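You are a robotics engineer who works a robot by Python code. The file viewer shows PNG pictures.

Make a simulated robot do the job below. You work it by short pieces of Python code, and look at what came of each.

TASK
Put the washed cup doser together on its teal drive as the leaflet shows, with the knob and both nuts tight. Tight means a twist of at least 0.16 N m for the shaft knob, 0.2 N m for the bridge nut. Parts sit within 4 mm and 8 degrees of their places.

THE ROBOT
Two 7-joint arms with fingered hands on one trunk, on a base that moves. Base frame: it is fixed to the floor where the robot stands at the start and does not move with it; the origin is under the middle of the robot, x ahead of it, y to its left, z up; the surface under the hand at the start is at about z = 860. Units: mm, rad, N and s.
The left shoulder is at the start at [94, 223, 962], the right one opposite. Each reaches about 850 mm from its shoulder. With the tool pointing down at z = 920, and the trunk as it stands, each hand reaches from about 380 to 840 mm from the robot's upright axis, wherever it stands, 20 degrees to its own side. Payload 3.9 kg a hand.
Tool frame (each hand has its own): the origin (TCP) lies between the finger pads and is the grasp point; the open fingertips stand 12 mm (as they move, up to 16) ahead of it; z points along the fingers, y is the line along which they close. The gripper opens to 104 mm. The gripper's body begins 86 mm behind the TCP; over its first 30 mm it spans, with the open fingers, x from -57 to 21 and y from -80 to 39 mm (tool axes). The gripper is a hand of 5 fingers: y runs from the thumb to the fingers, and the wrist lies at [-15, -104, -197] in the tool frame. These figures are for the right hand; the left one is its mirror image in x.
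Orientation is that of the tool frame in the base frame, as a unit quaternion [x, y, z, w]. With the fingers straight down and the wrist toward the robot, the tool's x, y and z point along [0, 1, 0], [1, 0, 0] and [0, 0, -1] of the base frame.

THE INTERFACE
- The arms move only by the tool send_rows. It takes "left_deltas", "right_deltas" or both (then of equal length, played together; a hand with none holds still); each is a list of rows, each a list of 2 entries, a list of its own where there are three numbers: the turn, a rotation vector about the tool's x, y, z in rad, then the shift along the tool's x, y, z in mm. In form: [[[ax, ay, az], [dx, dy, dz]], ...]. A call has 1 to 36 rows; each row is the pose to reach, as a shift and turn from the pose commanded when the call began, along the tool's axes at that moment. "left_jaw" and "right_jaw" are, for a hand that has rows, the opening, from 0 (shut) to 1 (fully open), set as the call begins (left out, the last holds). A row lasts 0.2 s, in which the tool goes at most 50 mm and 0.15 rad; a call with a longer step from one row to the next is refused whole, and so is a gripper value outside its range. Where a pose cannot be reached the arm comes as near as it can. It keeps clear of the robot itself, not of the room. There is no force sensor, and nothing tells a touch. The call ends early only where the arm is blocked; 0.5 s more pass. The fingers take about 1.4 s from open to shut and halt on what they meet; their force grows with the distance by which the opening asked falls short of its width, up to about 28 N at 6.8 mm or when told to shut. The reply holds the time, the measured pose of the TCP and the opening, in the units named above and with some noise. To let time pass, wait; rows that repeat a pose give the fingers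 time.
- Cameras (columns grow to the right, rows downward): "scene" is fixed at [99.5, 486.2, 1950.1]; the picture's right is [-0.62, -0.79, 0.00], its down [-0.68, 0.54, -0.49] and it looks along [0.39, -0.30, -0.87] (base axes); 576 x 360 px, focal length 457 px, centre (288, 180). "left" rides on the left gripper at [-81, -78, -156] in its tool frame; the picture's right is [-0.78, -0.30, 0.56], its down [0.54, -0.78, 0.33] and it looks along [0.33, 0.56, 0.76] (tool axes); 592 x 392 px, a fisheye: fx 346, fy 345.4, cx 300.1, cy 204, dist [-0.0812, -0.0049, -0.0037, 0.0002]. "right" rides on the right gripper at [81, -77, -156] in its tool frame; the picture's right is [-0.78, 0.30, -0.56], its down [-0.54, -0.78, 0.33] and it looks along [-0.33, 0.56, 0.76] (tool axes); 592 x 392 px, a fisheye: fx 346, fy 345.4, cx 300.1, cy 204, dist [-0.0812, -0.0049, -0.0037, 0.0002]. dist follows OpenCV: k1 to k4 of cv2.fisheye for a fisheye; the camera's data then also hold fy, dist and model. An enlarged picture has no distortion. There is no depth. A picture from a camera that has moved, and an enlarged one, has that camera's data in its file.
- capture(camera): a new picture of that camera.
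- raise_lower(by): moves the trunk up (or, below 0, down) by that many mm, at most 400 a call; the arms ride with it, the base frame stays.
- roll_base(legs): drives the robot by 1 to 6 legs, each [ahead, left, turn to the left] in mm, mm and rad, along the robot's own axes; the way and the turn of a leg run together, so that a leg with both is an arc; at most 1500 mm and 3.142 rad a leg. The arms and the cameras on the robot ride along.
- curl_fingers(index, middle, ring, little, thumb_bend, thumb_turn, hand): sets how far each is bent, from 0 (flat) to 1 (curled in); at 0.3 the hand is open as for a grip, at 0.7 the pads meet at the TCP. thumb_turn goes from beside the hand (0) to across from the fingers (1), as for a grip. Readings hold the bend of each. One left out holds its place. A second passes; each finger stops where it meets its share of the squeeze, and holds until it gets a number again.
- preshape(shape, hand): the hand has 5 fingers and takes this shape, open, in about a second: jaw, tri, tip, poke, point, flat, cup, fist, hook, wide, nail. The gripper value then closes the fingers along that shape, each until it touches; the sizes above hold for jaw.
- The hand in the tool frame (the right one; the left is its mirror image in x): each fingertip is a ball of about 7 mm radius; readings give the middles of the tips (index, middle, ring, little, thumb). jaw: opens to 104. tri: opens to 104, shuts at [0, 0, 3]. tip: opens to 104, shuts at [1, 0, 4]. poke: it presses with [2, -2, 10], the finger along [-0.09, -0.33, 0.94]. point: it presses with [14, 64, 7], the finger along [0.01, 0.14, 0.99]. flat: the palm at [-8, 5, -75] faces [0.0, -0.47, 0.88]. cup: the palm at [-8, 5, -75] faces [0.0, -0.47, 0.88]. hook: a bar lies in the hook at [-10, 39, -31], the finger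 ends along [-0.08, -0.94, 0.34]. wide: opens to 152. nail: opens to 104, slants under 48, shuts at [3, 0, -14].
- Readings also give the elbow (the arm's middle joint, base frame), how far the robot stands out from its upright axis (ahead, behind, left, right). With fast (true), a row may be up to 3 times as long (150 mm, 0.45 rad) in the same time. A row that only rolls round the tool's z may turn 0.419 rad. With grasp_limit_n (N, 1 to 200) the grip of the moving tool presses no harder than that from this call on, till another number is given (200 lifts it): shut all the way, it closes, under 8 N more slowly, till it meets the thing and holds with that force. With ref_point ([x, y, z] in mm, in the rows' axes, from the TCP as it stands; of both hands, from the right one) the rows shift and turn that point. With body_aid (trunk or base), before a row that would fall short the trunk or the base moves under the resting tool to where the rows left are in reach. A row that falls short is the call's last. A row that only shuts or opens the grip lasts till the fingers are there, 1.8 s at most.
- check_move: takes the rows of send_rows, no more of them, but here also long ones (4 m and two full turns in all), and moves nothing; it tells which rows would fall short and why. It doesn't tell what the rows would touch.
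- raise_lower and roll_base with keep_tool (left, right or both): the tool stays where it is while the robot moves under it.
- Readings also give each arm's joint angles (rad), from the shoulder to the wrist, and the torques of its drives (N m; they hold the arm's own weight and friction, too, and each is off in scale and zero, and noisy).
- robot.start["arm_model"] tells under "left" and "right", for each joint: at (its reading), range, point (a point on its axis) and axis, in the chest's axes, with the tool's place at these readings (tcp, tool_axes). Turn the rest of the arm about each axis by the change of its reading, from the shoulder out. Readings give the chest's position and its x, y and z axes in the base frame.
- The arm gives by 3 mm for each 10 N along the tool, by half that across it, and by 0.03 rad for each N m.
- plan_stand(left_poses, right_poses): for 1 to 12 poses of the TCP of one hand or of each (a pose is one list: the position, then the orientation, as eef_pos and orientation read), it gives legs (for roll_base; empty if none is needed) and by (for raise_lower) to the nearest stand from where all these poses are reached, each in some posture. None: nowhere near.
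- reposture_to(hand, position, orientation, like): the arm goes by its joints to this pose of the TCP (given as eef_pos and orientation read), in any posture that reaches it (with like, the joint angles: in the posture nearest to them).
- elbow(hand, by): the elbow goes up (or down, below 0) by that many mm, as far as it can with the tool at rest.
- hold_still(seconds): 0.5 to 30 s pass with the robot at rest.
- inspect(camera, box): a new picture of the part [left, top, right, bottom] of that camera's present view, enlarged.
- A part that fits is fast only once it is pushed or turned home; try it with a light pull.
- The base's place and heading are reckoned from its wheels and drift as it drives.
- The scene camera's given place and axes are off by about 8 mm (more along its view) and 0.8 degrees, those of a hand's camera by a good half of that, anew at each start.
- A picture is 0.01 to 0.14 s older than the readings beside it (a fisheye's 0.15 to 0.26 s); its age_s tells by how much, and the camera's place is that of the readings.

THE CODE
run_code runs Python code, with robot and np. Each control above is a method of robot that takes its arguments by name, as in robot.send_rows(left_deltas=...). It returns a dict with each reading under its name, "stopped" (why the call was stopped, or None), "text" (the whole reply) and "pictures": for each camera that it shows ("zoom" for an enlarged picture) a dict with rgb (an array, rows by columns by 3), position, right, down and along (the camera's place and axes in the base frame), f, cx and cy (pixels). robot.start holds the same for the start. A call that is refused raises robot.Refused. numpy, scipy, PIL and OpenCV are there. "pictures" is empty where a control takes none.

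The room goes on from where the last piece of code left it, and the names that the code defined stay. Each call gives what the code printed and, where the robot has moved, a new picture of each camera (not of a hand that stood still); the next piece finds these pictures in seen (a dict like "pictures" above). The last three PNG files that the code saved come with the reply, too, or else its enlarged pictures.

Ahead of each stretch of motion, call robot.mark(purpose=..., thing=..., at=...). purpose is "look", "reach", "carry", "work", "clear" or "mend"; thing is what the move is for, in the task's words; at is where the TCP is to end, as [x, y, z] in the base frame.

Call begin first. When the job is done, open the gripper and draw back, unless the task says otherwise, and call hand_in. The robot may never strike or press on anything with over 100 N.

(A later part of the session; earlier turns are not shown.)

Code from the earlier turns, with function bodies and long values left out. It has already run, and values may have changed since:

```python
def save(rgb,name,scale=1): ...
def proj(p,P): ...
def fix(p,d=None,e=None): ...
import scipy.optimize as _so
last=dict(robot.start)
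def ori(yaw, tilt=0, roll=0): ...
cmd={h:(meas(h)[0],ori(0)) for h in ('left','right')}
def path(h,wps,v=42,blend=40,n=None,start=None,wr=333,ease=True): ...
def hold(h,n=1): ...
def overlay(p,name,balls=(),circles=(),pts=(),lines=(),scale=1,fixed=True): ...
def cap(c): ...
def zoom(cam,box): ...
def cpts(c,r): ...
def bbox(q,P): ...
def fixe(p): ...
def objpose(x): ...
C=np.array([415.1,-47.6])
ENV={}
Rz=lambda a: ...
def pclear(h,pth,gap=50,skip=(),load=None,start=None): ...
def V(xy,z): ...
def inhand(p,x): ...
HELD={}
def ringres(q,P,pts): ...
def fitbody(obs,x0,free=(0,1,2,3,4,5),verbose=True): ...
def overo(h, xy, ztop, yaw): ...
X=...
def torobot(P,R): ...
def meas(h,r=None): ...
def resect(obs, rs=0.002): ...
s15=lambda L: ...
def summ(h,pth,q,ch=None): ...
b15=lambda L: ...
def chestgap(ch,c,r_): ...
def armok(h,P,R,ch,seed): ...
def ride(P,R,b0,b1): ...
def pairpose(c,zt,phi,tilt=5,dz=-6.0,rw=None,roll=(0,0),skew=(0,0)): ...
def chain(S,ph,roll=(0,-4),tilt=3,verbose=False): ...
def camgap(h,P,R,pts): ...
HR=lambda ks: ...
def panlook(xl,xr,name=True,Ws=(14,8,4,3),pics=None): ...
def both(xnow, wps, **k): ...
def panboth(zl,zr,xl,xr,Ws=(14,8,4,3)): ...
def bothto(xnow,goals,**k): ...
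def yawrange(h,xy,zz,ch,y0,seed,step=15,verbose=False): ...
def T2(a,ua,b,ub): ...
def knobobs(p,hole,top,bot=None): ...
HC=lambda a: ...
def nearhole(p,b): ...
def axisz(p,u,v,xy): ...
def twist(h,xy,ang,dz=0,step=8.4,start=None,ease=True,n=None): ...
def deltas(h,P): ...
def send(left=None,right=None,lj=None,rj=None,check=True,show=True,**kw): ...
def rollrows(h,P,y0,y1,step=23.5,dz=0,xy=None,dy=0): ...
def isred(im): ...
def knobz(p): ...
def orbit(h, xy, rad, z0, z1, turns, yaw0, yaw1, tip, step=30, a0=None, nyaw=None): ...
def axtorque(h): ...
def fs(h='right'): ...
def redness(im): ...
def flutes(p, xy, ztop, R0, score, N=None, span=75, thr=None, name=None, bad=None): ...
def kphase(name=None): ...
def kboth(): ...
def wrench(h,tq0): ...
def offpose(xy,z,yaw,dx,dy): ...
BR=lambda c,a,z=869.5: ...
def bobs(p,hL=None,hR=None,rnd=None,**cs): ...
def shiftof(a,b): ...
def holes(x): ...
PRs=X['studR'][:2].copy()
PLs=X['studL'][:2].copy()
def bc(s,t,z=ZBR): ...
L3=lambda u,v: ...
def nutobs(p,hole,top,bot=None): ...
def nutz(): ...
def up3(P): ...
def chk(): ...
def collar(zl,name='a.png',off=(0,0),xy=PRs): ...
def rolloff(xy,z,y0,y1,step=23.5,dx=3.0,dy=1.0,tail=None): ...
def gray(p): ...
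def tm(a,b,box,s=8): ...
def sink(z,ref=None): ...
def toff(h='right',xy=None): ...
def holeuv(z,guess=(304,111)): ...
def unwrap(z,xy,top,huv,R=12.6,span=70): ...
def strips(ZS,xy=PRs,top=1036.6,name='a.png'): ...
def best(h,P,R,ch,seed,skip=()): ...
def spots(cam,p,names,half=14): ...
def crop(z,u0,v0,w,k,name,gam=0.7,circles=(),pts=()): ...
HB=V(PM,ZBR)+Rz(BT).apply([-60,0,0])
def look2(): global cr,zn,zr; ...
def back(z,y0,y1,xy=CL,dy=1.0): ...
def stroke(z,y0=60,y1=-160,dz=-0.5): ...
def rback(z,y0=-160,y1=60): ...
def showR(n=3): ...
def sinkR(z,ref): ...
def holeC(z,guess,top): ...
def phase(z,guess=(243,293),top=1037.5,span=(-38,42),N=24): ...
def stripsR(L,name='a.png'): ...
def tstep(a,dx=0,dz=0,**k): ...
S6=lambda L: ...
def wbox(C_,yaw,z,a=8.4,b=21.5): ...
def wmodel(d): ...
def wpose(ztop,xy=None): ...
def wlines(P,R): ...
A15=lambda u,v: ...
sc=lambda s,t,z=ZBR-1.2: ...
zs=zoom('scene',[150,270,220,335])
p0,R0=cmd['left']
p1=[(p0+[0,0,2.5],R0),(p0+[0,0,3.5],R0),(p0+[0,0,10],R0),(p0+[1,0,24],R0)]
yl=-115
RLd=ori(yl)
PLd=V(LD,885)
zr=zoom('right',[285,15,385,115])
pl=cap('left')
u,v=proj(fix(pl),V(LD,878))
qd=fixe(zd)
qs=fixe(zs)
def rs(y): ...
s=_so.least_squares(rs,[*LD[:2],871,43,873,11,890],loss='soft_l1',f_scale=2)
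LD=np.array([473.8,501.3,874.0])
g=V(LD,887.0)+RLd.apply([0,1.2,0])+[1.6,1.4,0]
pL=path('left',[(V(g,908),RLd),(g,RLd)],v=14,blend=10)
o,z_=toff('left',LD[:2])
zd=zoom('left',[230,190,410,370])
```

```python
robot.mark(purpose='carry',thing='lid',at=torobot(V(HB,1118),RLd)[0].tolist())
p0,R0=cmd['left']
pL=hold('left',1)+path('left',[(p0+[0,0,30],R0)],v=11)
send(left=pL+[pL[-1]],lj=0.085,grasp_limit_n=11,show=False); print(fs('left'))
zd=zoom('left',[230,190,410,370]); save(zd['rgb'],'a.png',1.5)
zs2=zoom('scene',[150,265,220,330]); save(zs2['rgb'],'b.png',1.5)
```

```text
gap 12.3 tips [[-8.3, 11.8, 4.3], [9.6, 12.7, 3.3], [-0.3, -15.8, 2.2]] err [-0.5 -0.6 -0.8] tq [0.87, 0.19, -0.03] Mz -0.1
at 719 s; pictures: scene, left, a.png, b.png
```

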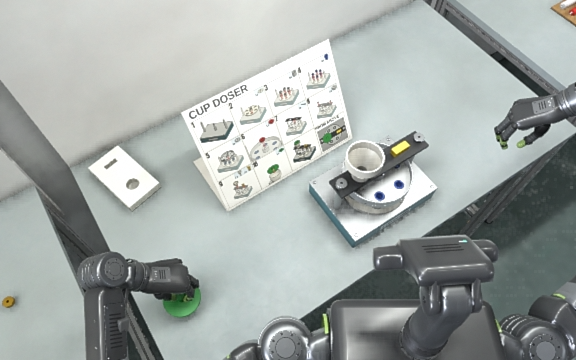

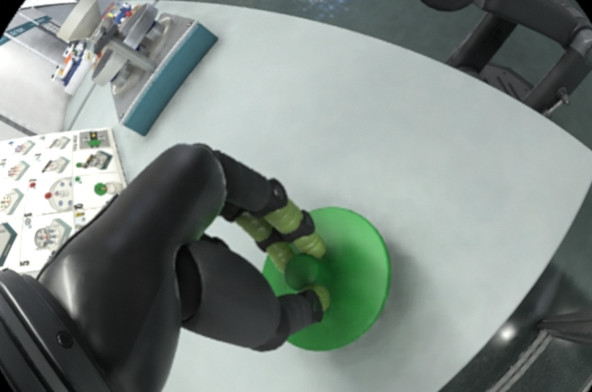

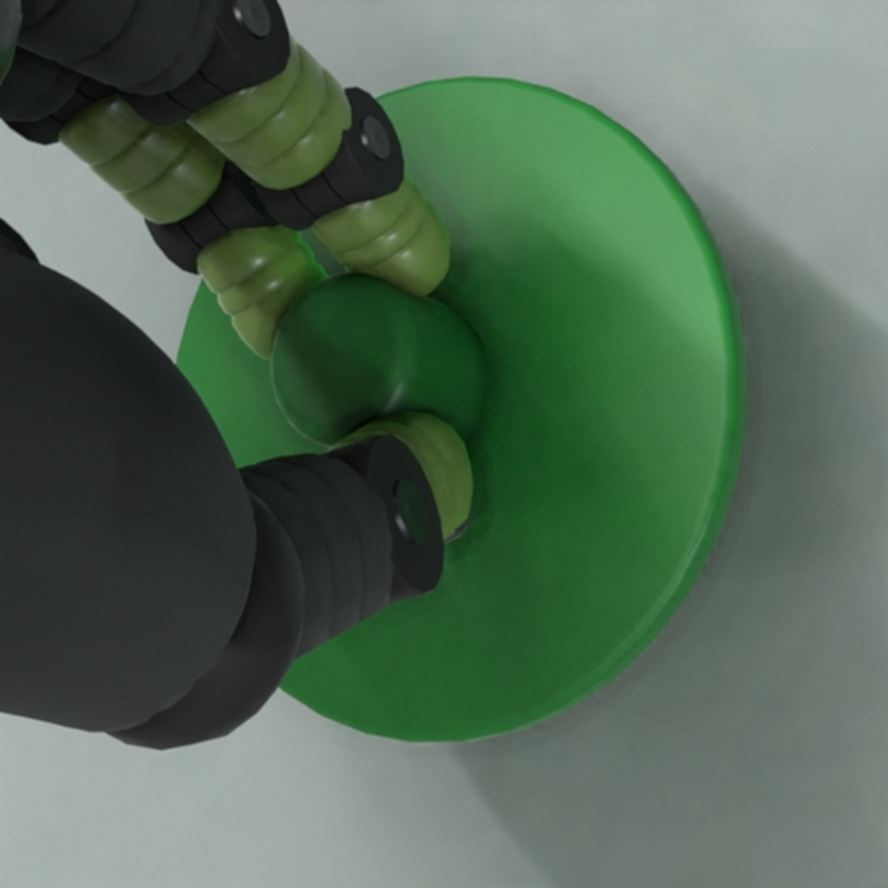

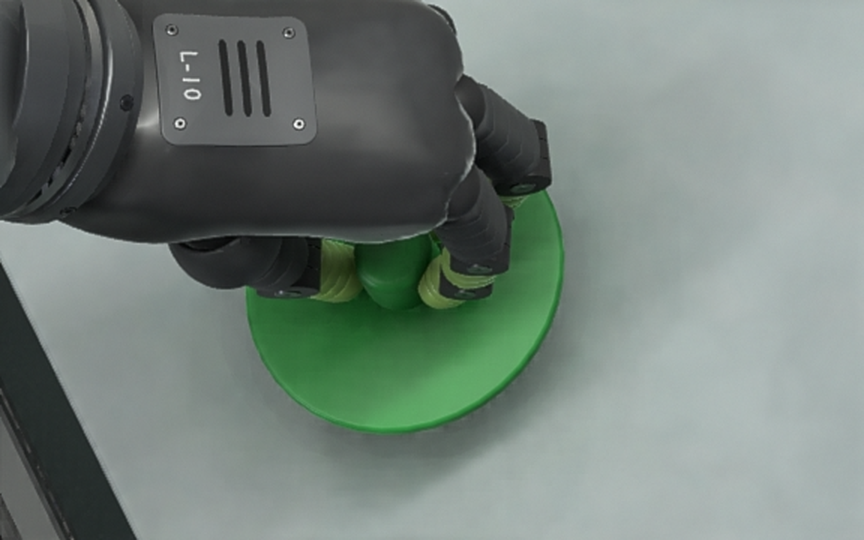

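```python
P,R=meas('left')
ob=[(zd,(0,0,-2.2),43.4,s15([(380,95),(470,76),(600,110),(700,215),(746,400),(705,570),(600,690),(450,742),(340,723),(280,690),(178,360),(200,280)])),(zd,(0,0,16.3),11,s15([(271,370),(295,300),(340,274),(290,425)])),(zd,(0,0,0),11,s15([(485,375),(470,325),(470,435)]))]
xl,_=fitbody(ob,[*(P+[0,0,-13.1]),0,0,0],free=(0,1,3,4)); HELD['left']=inhand(zd,np.r_[xl[:3],xl[3:5]*0.5,0]); print(HELD['left'])
ENV.pop('lid'); ENV.pop('lidknob')
G=overo('left',HB[:2],1123,-100); G=(G[0]+[2.0,0.8,0],G[1]); print(G[0])
ld=np.array([[35*np.cos(a),35*np.sin(a),18,9] for a in np.linspace(0,6.28,16)])
pL=path('left',[(np.array([485,470,990.]),ori(-113)),(np.array([490,240,1150.]),ori(-105)),(G[0]+[8,25,22],G[1]),G],blend=[40,80,20],v=38)
pclear('left',pL,14,load=ld); print(summ('left',pL,last['left_joint angles']))
send(left=pL+[pL[-1]]); print(fs('left'))
zd=zoom('left',[230,190,410,370]); overlay(zd,'a.png',circles=[(V(HB,1101.8),42.3),(V(HB,1120.8),43.4,(255,255,0))],scale=1.5)
pr=cap('right'); print(proj(fix(pr),V(HB,1110))); RH2=[300,0,470,6]
zr=zoom('right',RH2); overlay(zr,'b.png',circles=[(V(HB,1101.8),42.3),(V(HB,1120.8),43.4,(255,255,0))],scale=1.5)
```

```text
fit [473.44 501.56 903.1    0.31  -0.01   0.  ] res [[-1, -1, -1, -1, 2, 4, 1, -3, -2, 0, -1, 0], [1, 2, 0, -1], [-2, -1, 0]]
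(array([-0.64, -0.88, 13.05]), array([ 0., -0., -1.]))
[ 422.48   12.08 1136.05]
left 19 rows, clear [(8.0, 'funnel', 18), (32.8, 'table', 0), (60.0, 'funnelneck', 18), (72.7, 'nutLs', 18)]
(array([ 2.11,  0.62, -1.3 ,  1.7 ,  1.92, -1.37,  0.13]), array([ 522.,  374., 1197.]), 0, (139, 'table', 0), np.float64(1.78))
clock 723.4 stopped None base [52.1, 244.3, -0.659] chest [59.6, 237.7, 1082.8]
left [ 421.1    10.48 1138.  ] err [-1.38 -1.59  1.95] [ 0.09 -0.16 -0.4 ] gap 11.7 q [ 2.11  0.61 -1.27  1.7   1.91 -1.39  0.14]
right [ 245.16 -296.28 1076.8 ] err [-1.64 -1.08  1.  ] [ 0.12 -0.3   0.13] gap 20.5 q [ 2.1   0.99 -1.54  1.32  2.27 -1.63 -0.96]
gap 11.7 tips [[-9.1, 11.0, 4.4], [9.6, 12.7, 3.3], [-0.3, -15.8, 2.2]] err [-1.4 -1.6  1.9] tq [-0.2, 0.96, 0.0] Mz -0.06
[340.14 -34.59]
at 723 s; pictures: scene, left, a.png, b.png
```

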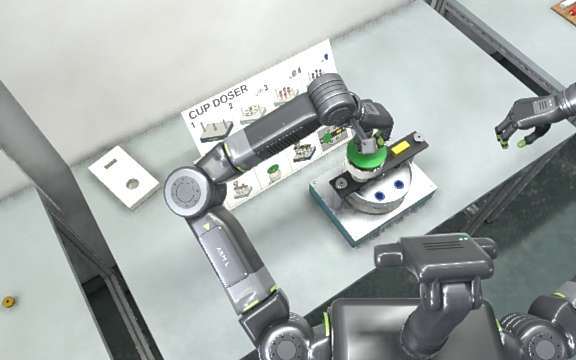

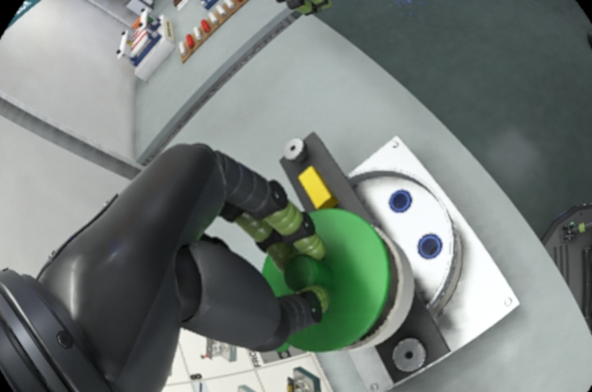

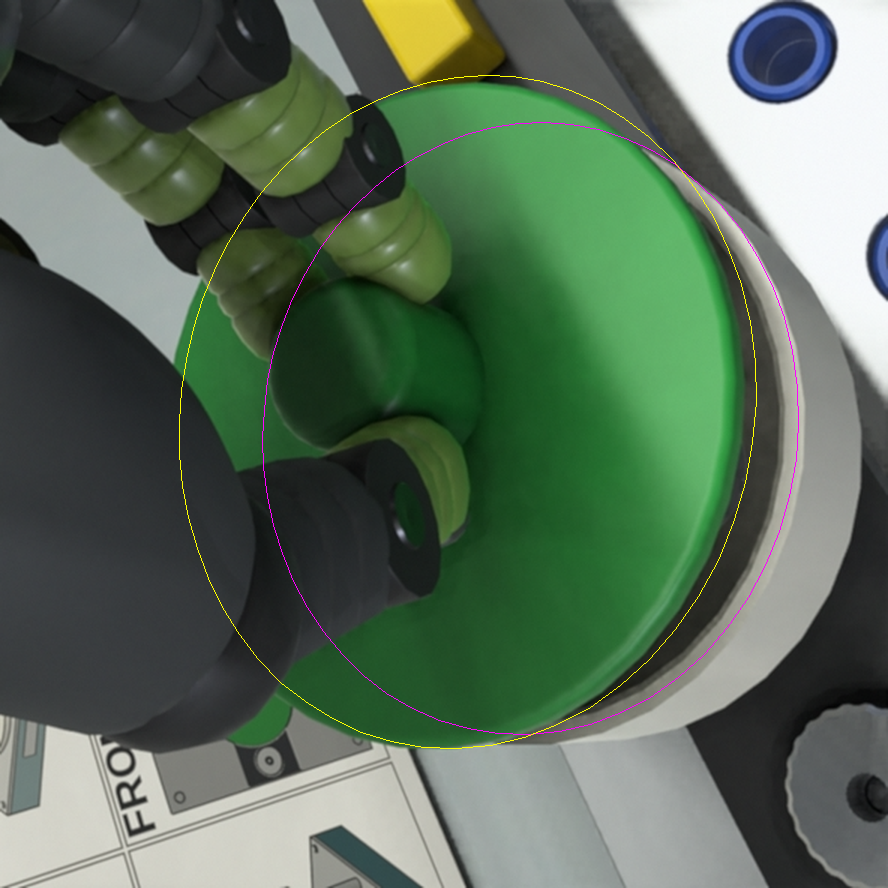

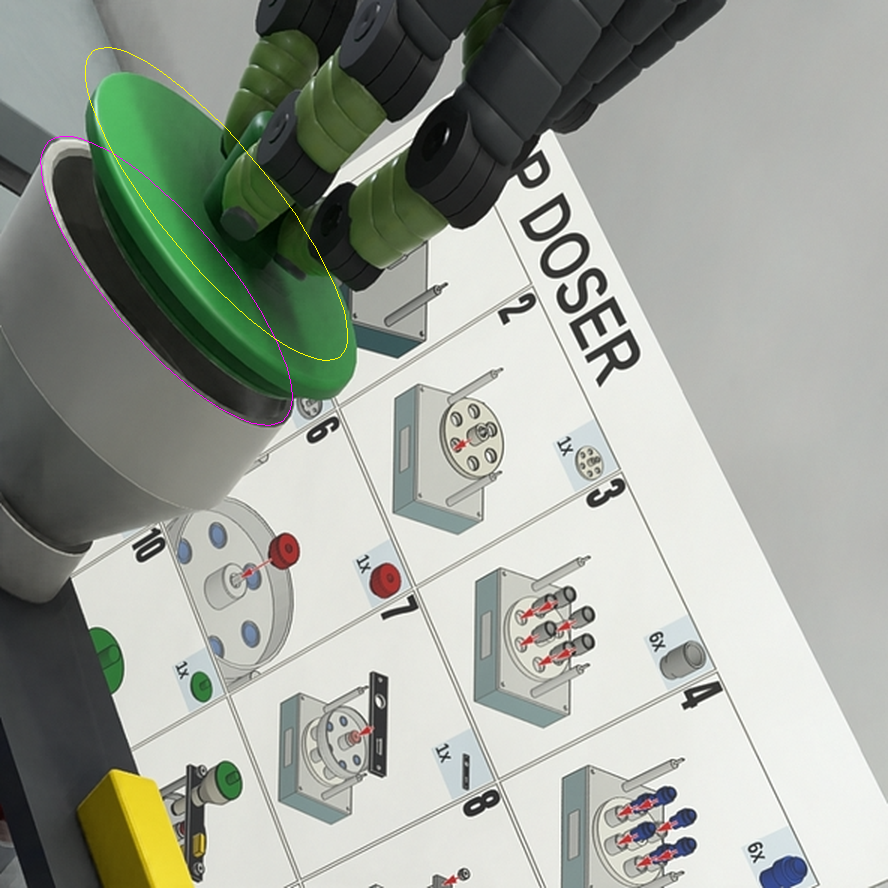

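```python
fR=s15([(41,165),(50,145),(75,139),(60,235),(130,335),(200,400),(265,427),(293,405)]); fL=s15([(803,420),(780,290),(720,200),(775,570),(700,670),(600,730)])
resect([(zr,(V(HB,1101.8),42.3),fR)]); resect([(zd,(V(HB,1101.8),42.3),fL),(zd,V(PLs,1036.7),A15(870,797))])
lR=s15([(90,140),(88,105),(112,73),(356,355),(345,388),(320,398),(260,375),(180,305),(120,220)]); lL=s15([(380,98),(480,82),(600,118),(700,225),(744,400),(705,570),(600,695),(450,749),(340,730),(278,693),(176,360),(200,285)])
xl,Rl_=fitbody([(zr,(0,0,-2.2),43.4,lR),(zd,(0,0,-2.2),43.4,lL)],[*HB[:2],1123,0,0,0],free=(0,1,2,3,4)); print(xl[:3]-V(HB,1101.8))
```

```text
camera offset [0.69 1.26 0.46] [-0.02  0.04  0.  ] [[0, -1, 1, 1, 1, 1, -1, 1]]
camera offset [ 0.29 -1.24  0.57] [0.11 0.04 0.04] [[-2, 1, 1, 1, 0, 1], [2, 1]]
fit [ 422.68    9.4  1120.22    1.99   -4.06    0.  ] res [[-2, -1, 4, 0, 4, 7, 5, 3, 1], [10, 7, 3, -1, 1, 5, 6, 3, 1, 0, 2, 3]]
[ 2.65 -2.86 18.42]
at 723 s; pictures: none, as the robot has not moved
```

```python
qd=fixe(zd); qr=fixe(zr)
def rs(y):
    R=objpose([*y[:3],y[3],y[4],0])[1]; Pr=y[:3]+R.apply(cpts((0,0,0),y[5]))
    return np.r_[ringres(qd,Pr,lL),ringres(qr,Pr,lR)-0.0]
s=_so.least_squares(rs,[*HB[:2],1118,0,0,44],loss='soft_l1',f_scale=2); print(s.x.round(1),rs(s.x).round(0), s.x[:3]-V(HB,1101.8))
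zs3=zoom('scene',[335,130,400,190]); overlay(zs3,'a.png',circles=[(V(HB,1101.8),42.3),(s.x[:3],s.x[5],(255,255,0))],scale=1.6)
c_=crop(zr,0,20,280,3,'b.png',gam=0.6)
```

```text
[ 423.2    8.7 1117.2    1.6   -2.1   44.4] [ 3.  1. -2. -4. -1.  3.  3. -0. -1. -2.  0.  1. -2. -2.  5.  1. -2. -0.  2.  3.  1.] [ 3.19 -3.56 15.4 ]
at 723 s; pictures: a.png, b.png
```

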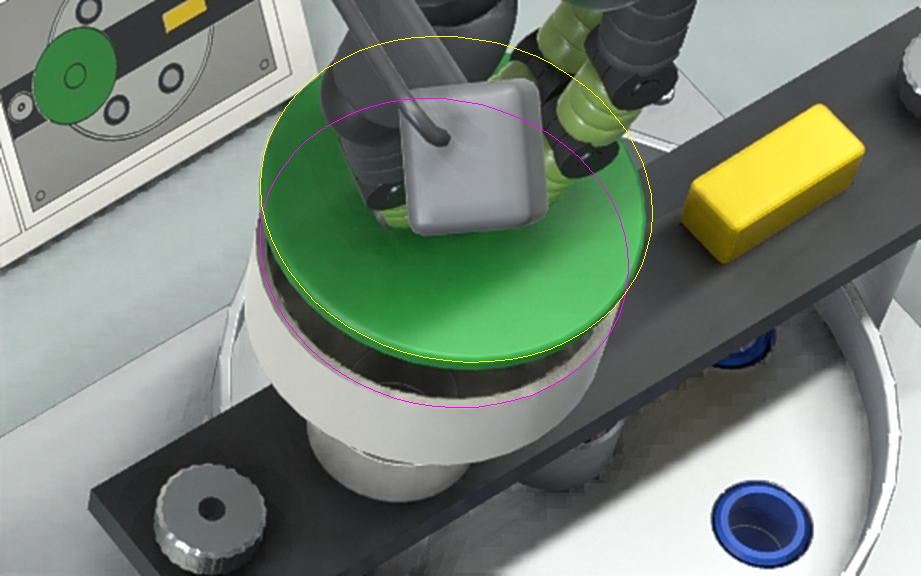

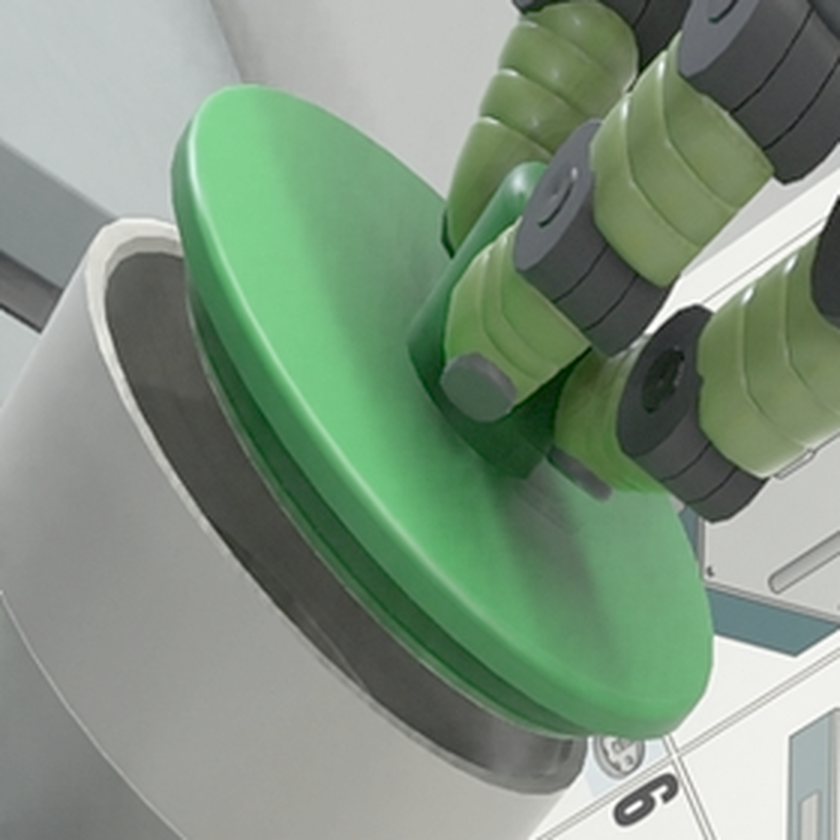

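```python
p0,R0=cmd['left']; m0=meas('left')[0]
rows=[(p0+[-1.5,1.6,-1],R0),(p0+[-2.8,3.1,-3],R0),(p0+[-2.8,3.1,-4.5],R0)]
send(left=rows,show=False); print(fs('left'),meas('left')[0]-m0)
zr=zoom('right',RH2); zd=zoom('left',[230,190,410,370])
def ringsR(z,zc,name):
    cr=crop(z,0,20,280,3,name,gam=0.6,circles=[(V(HB,1101.8),42.3),(V(HB,zc),44.4)])
zc=1117.2+(meas('left')[0]-m0)[2]; ringsR(zr,zc,'b.png'); overlay(zd,'a.png',circles=[(V(HB,1101.8),42.3),(V(HB,zc),44.4,(255,255,0))],scale=1.5)
```

```text
gap 11.7 tips [[-9.1, 11.0, 4.4], [9.6, 12.7, 3.3], [-0.3, -15.8, 2.2]] err [-0.7 -1.9  0.4] tq [-0.24, 0.99, -0.01] Mz -0.07 [-2.09  2.81 -6.  ]
at 724 s; pictures: scene, left, b.png, a.png
```

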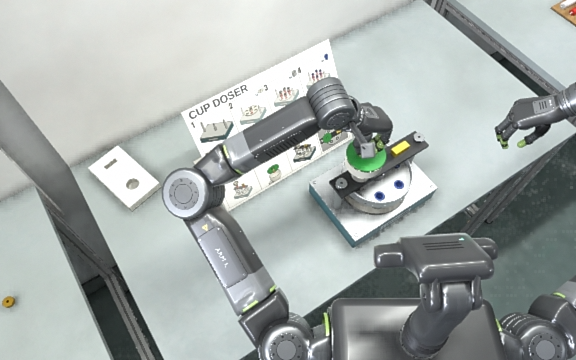

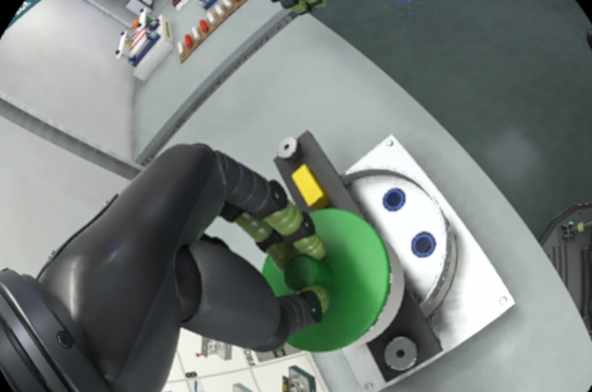

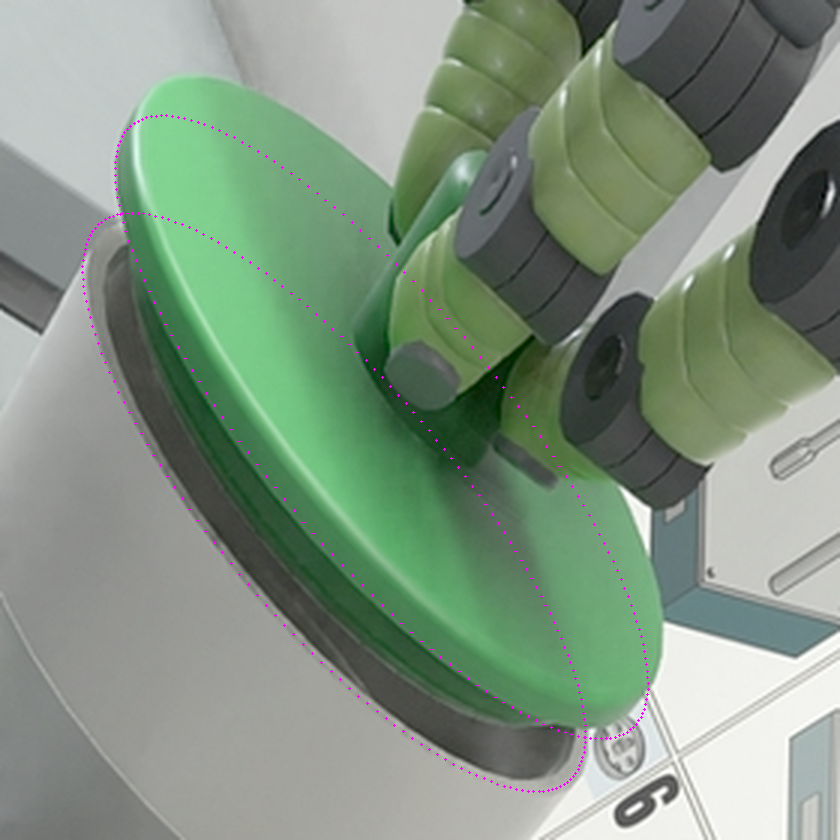

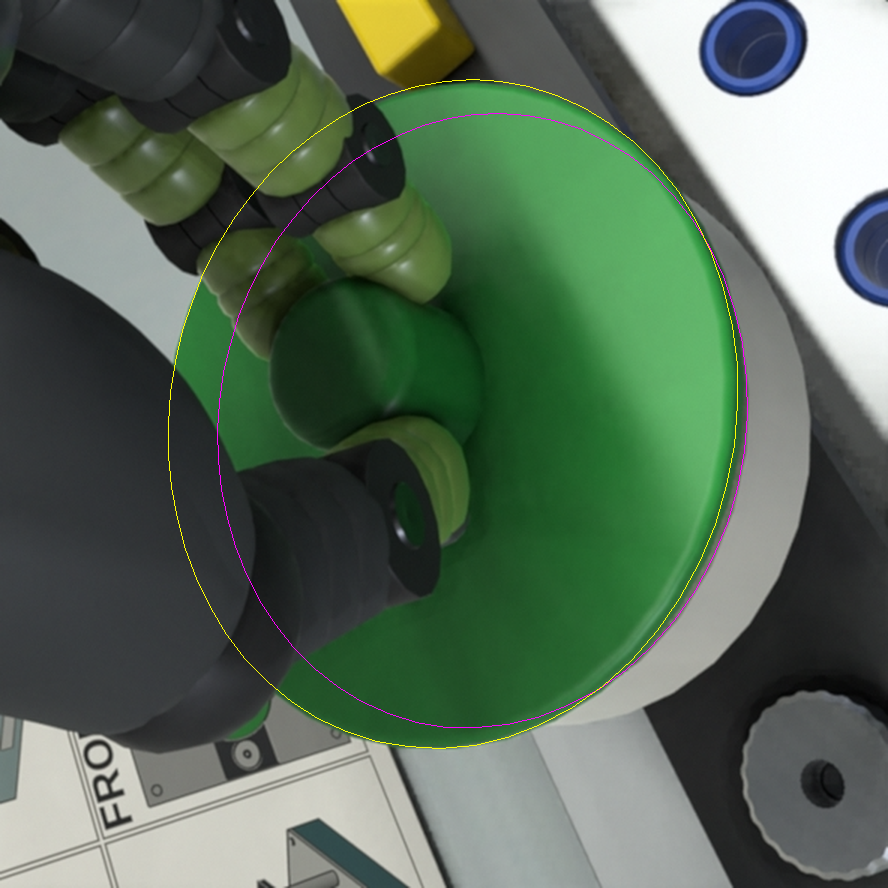

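```python
p0,R0=cmd['left']; m0=meas('left')[0]
rows=[(p0+[0.3,-0.4,-1.5],R0),(p0+[0.6,-0.7,-4],R0),(p0+[0.6,-0.7,-7],R0),(p0+[0.6,-0.7,-9.5],R0),(p0+[0.6,-0.7,-10.5],R0)]
send(left=rows,show=False); print(fs('left'),meas('left')[0]-m0)
zr=zoom('right',RH2); zd=zoom('left',[230,190,410,370])
crop(zr,0,20,280,3,'b.png',gam=0.6); overlay(zd,'a.png',circles=[(V(HB,1103.8),44.4,(255,255,0))],scale=1.2)
zs3=zoom('scene',[335,130,400,190]); save(zs3['rgb'],'c.png',1.4)
```

```text
gap 13.0 tips [[-9.1, 11.0, 4.4], [9.2, 11.6, 2.1], [-0.3, -15.8, 2.2]] err [-1.  -0.3  1.8] tq [-0.12, 0.32, -0.11] Mz -0.14 [ 0.3  0.9 -9.1]
at 726 s; pictures: scene, left, b.png, a.png, c.png
```

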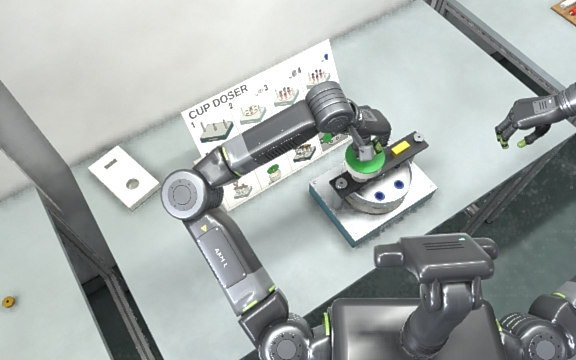

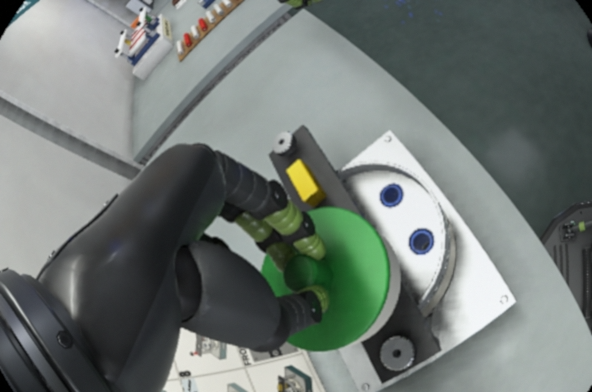

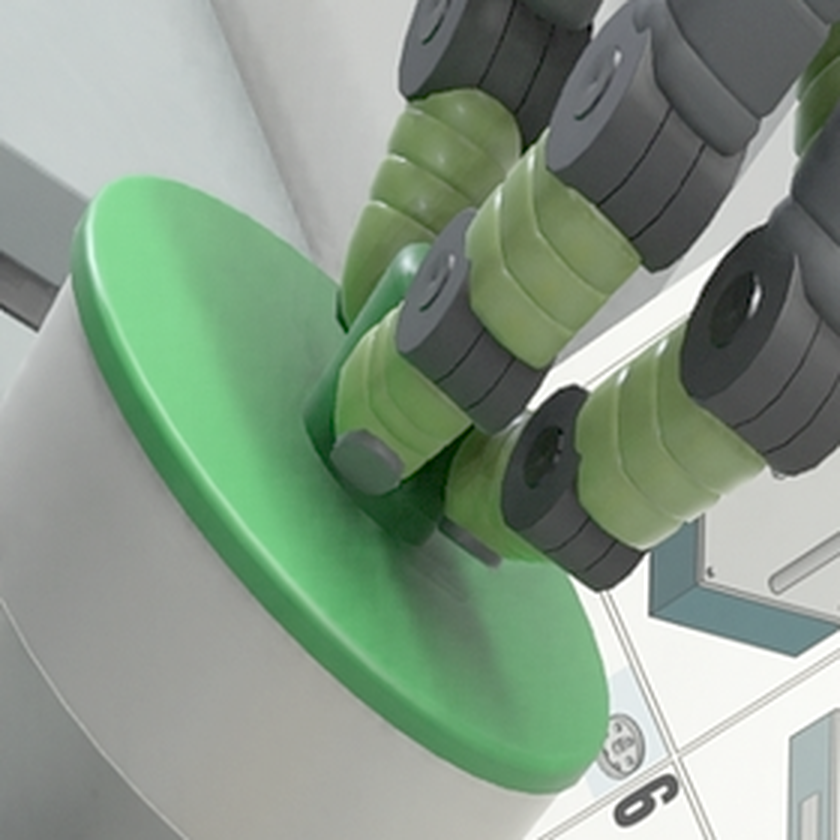

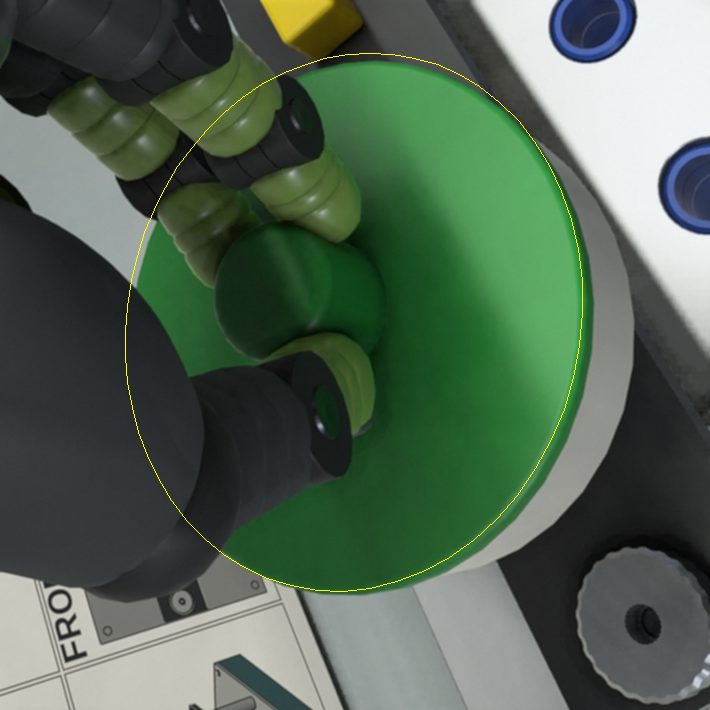

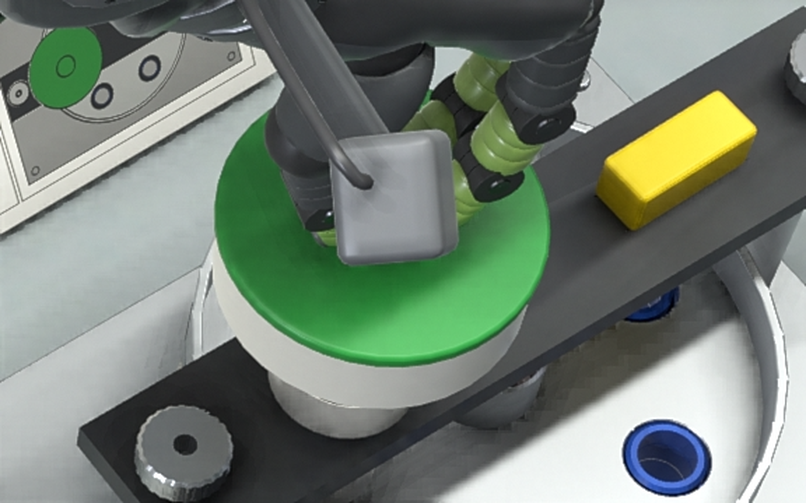

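```python
p0,R0=cmd['left']; E=(np.array([470,200,1185.]),ori(-100))
robot.mark(purpose='clear',thing='lid',at=torobot(*E)[0].tolist())
st=(p0+[0,0,1.5],R0)
pL=[st,st]+path('left',[(p0+[0,0,45],R0),E],v=34,blend=22,start=st)
ENV['lidon']=('cyl',HB[:2],45,1101,1107); ENV['lidknobon']=('cyl',HB[:2],11,1101,1128)
pclear('left',pL[4:],38,start=pL[3]); print(summ('left',pL,last['left_joint angles']))
send(left=pL+[pL[-1]],lj=0.42,grasp_limit_n=200)
pl=cap('left'); u,v=proj(fix(pl),V(C,1020)); print(u,v)
zl=zoom('left',[max(u-85,0),max(v-85,0),u+85,v+85]); save(zl['rgb'],'a.png',1.6)
zr=zoom('right',[190,0,420,130]); save(255*(zr['rgb']/255.)**0.8,'b.png',1.6)
zs3=zoom('scene',[300,115,450,250]); save(zs3['rgb'],'c.png',1.7)
```

```text
left 8 rows, clear [(20.7, 'lidknobon', 0), (41.3, 'lidon', 0), (47.3, 'funnel', 0)]
(array([ 2.18,  1.06, -1.11,  1.79,  2.17, -1.68, -0.05]), array([ 509.,  514., 1168.]), 0, (165, 'lidknobon', 0), np.float64(1.68))
clock 729.3 stopped None base [52.1, 244.3, -0.659] chest [58.3, 238.7, 1083.7]
left [ 467.51  199.54 1186.2 ] err [-2.49 -0.46  1.2 ] [ 0.09 -0.24  0.18] gap 43.9 q [ 2.18  1.05 -1.11  1.8   2.16 -1.68 -0.03]
right [ 245.26 -296.48 1076.3 ] err [-1.54 -1.28  0.5 ] [ 0.06 -0.15  0.13] gap 20.5 q [ 2.09  0.99 -1.54  1.32  2.26 -1.63 -0.97]
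319.15597425118 119.6074426688542
at 729 s; pictures: scene, left, a.png, b.png, c.png
```

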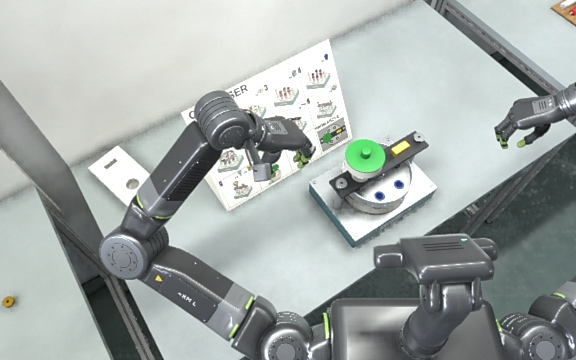

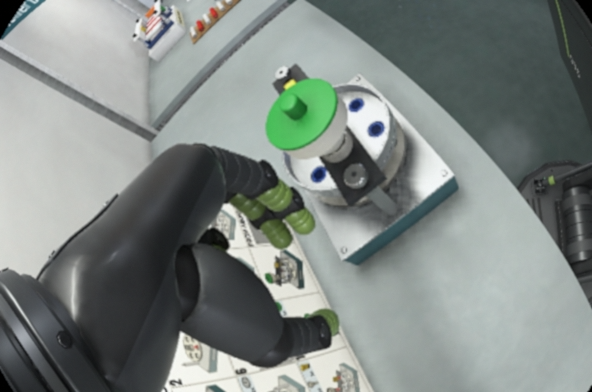

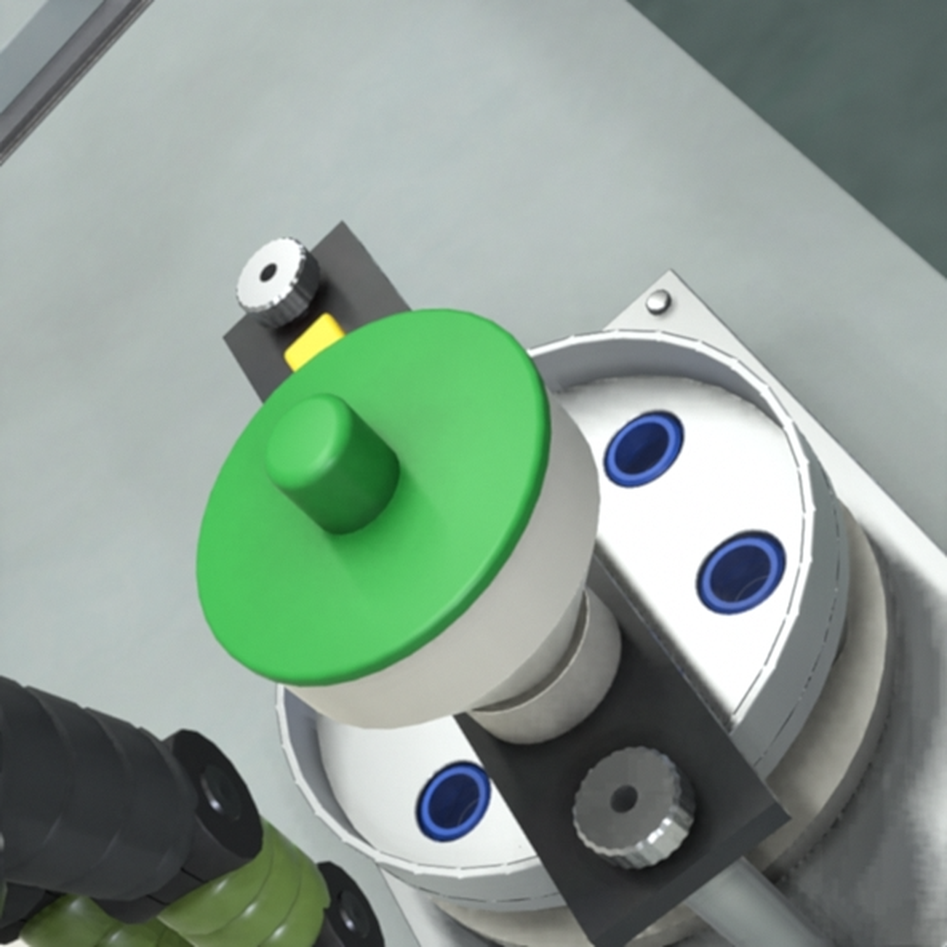

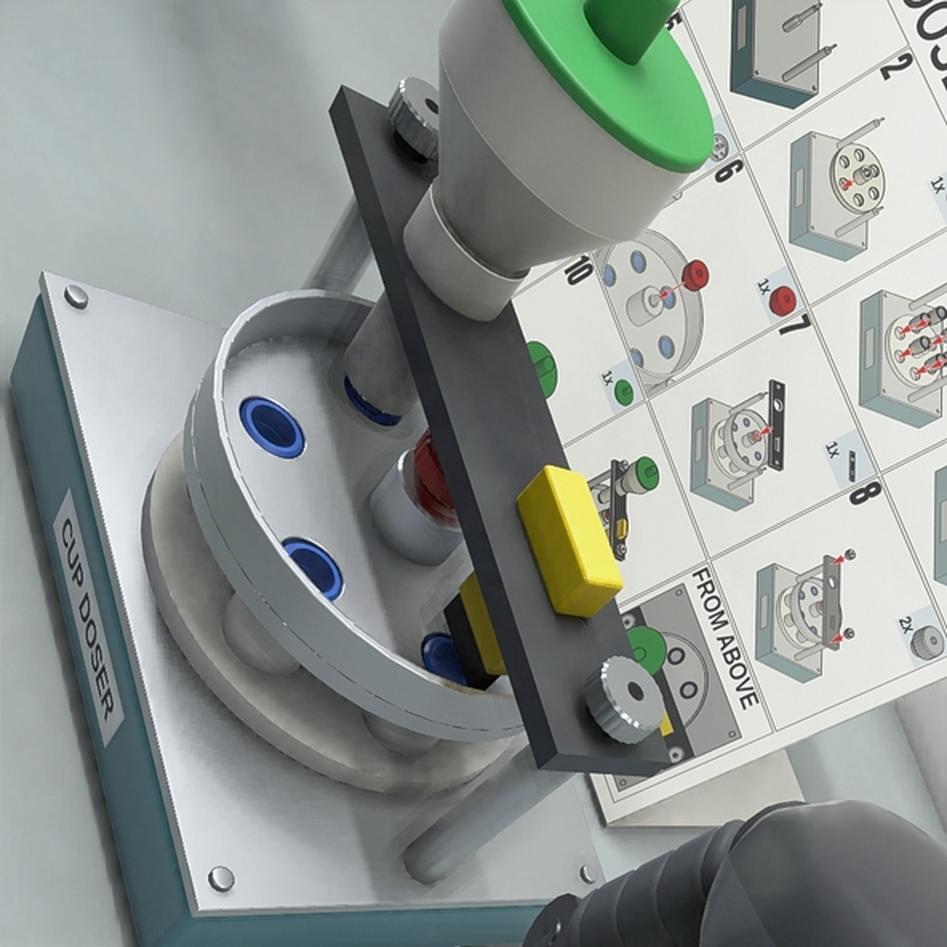

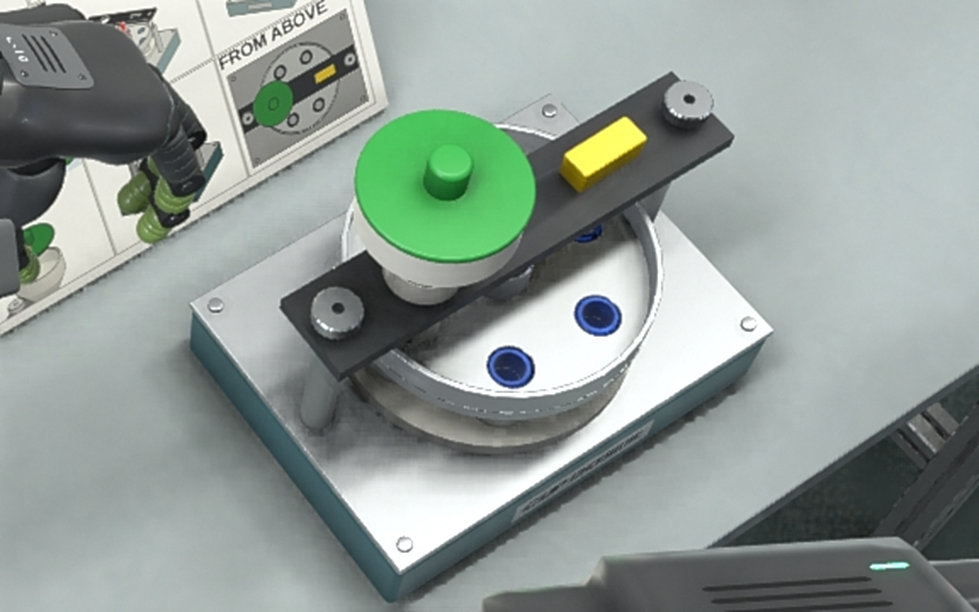

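```python
s=cap('scene'); overlay(s,'a.png',pts=[X[k] for k in ('sFL','sNL','sNR','sFR','leafBL','leafBR')]+[V(PLs,1036.7),V(PRs,1036.6)],lines=[[(962,417,882),(784,386,882),(767,484,882),(945,516,882),(962,417,882)]],scale=1.8)
zr=zoom('right',RH2); crop(zr,0,20,280,3,'b.png',gam=0.7,circles=[(V(HB,1103.8),44.4)])
```

```text
at 729 s; pictures: a.png, b.png
```

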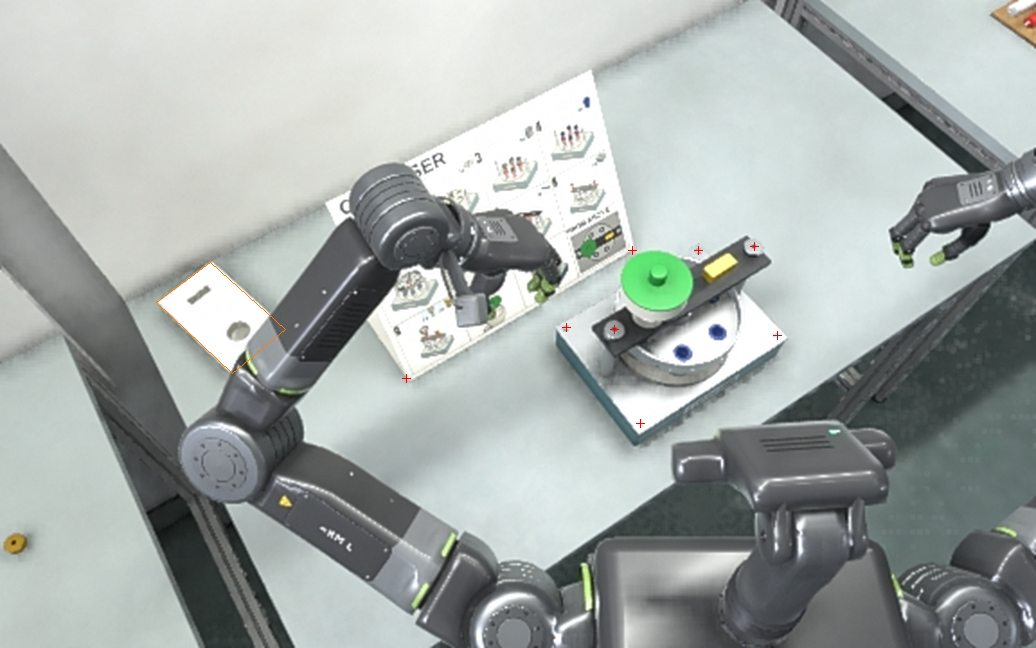

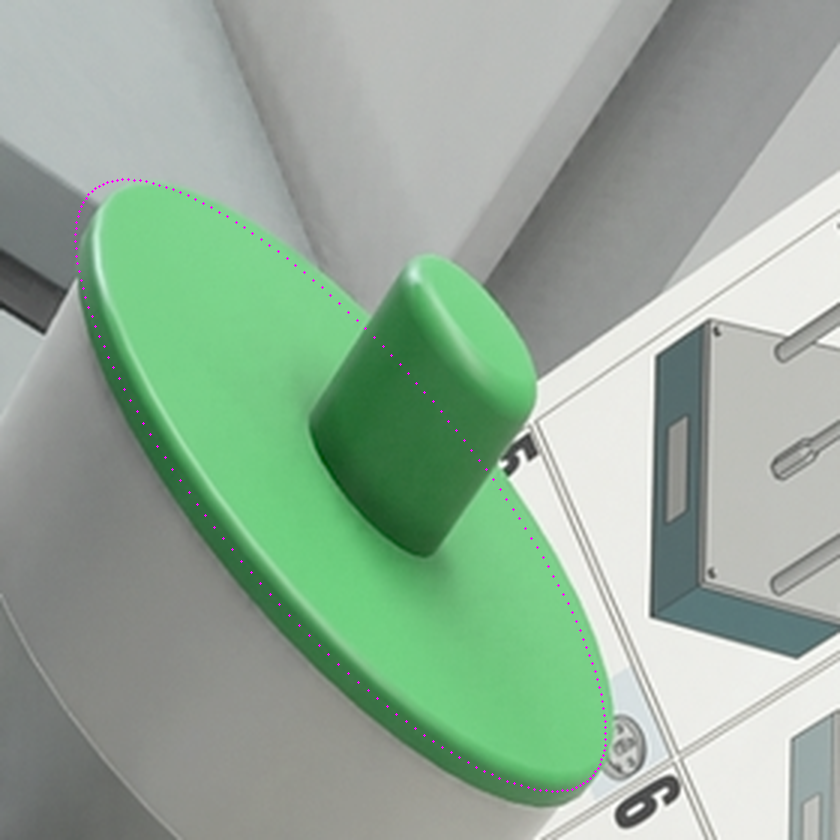

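Request:
hand_in()

```text
Handed in.
```

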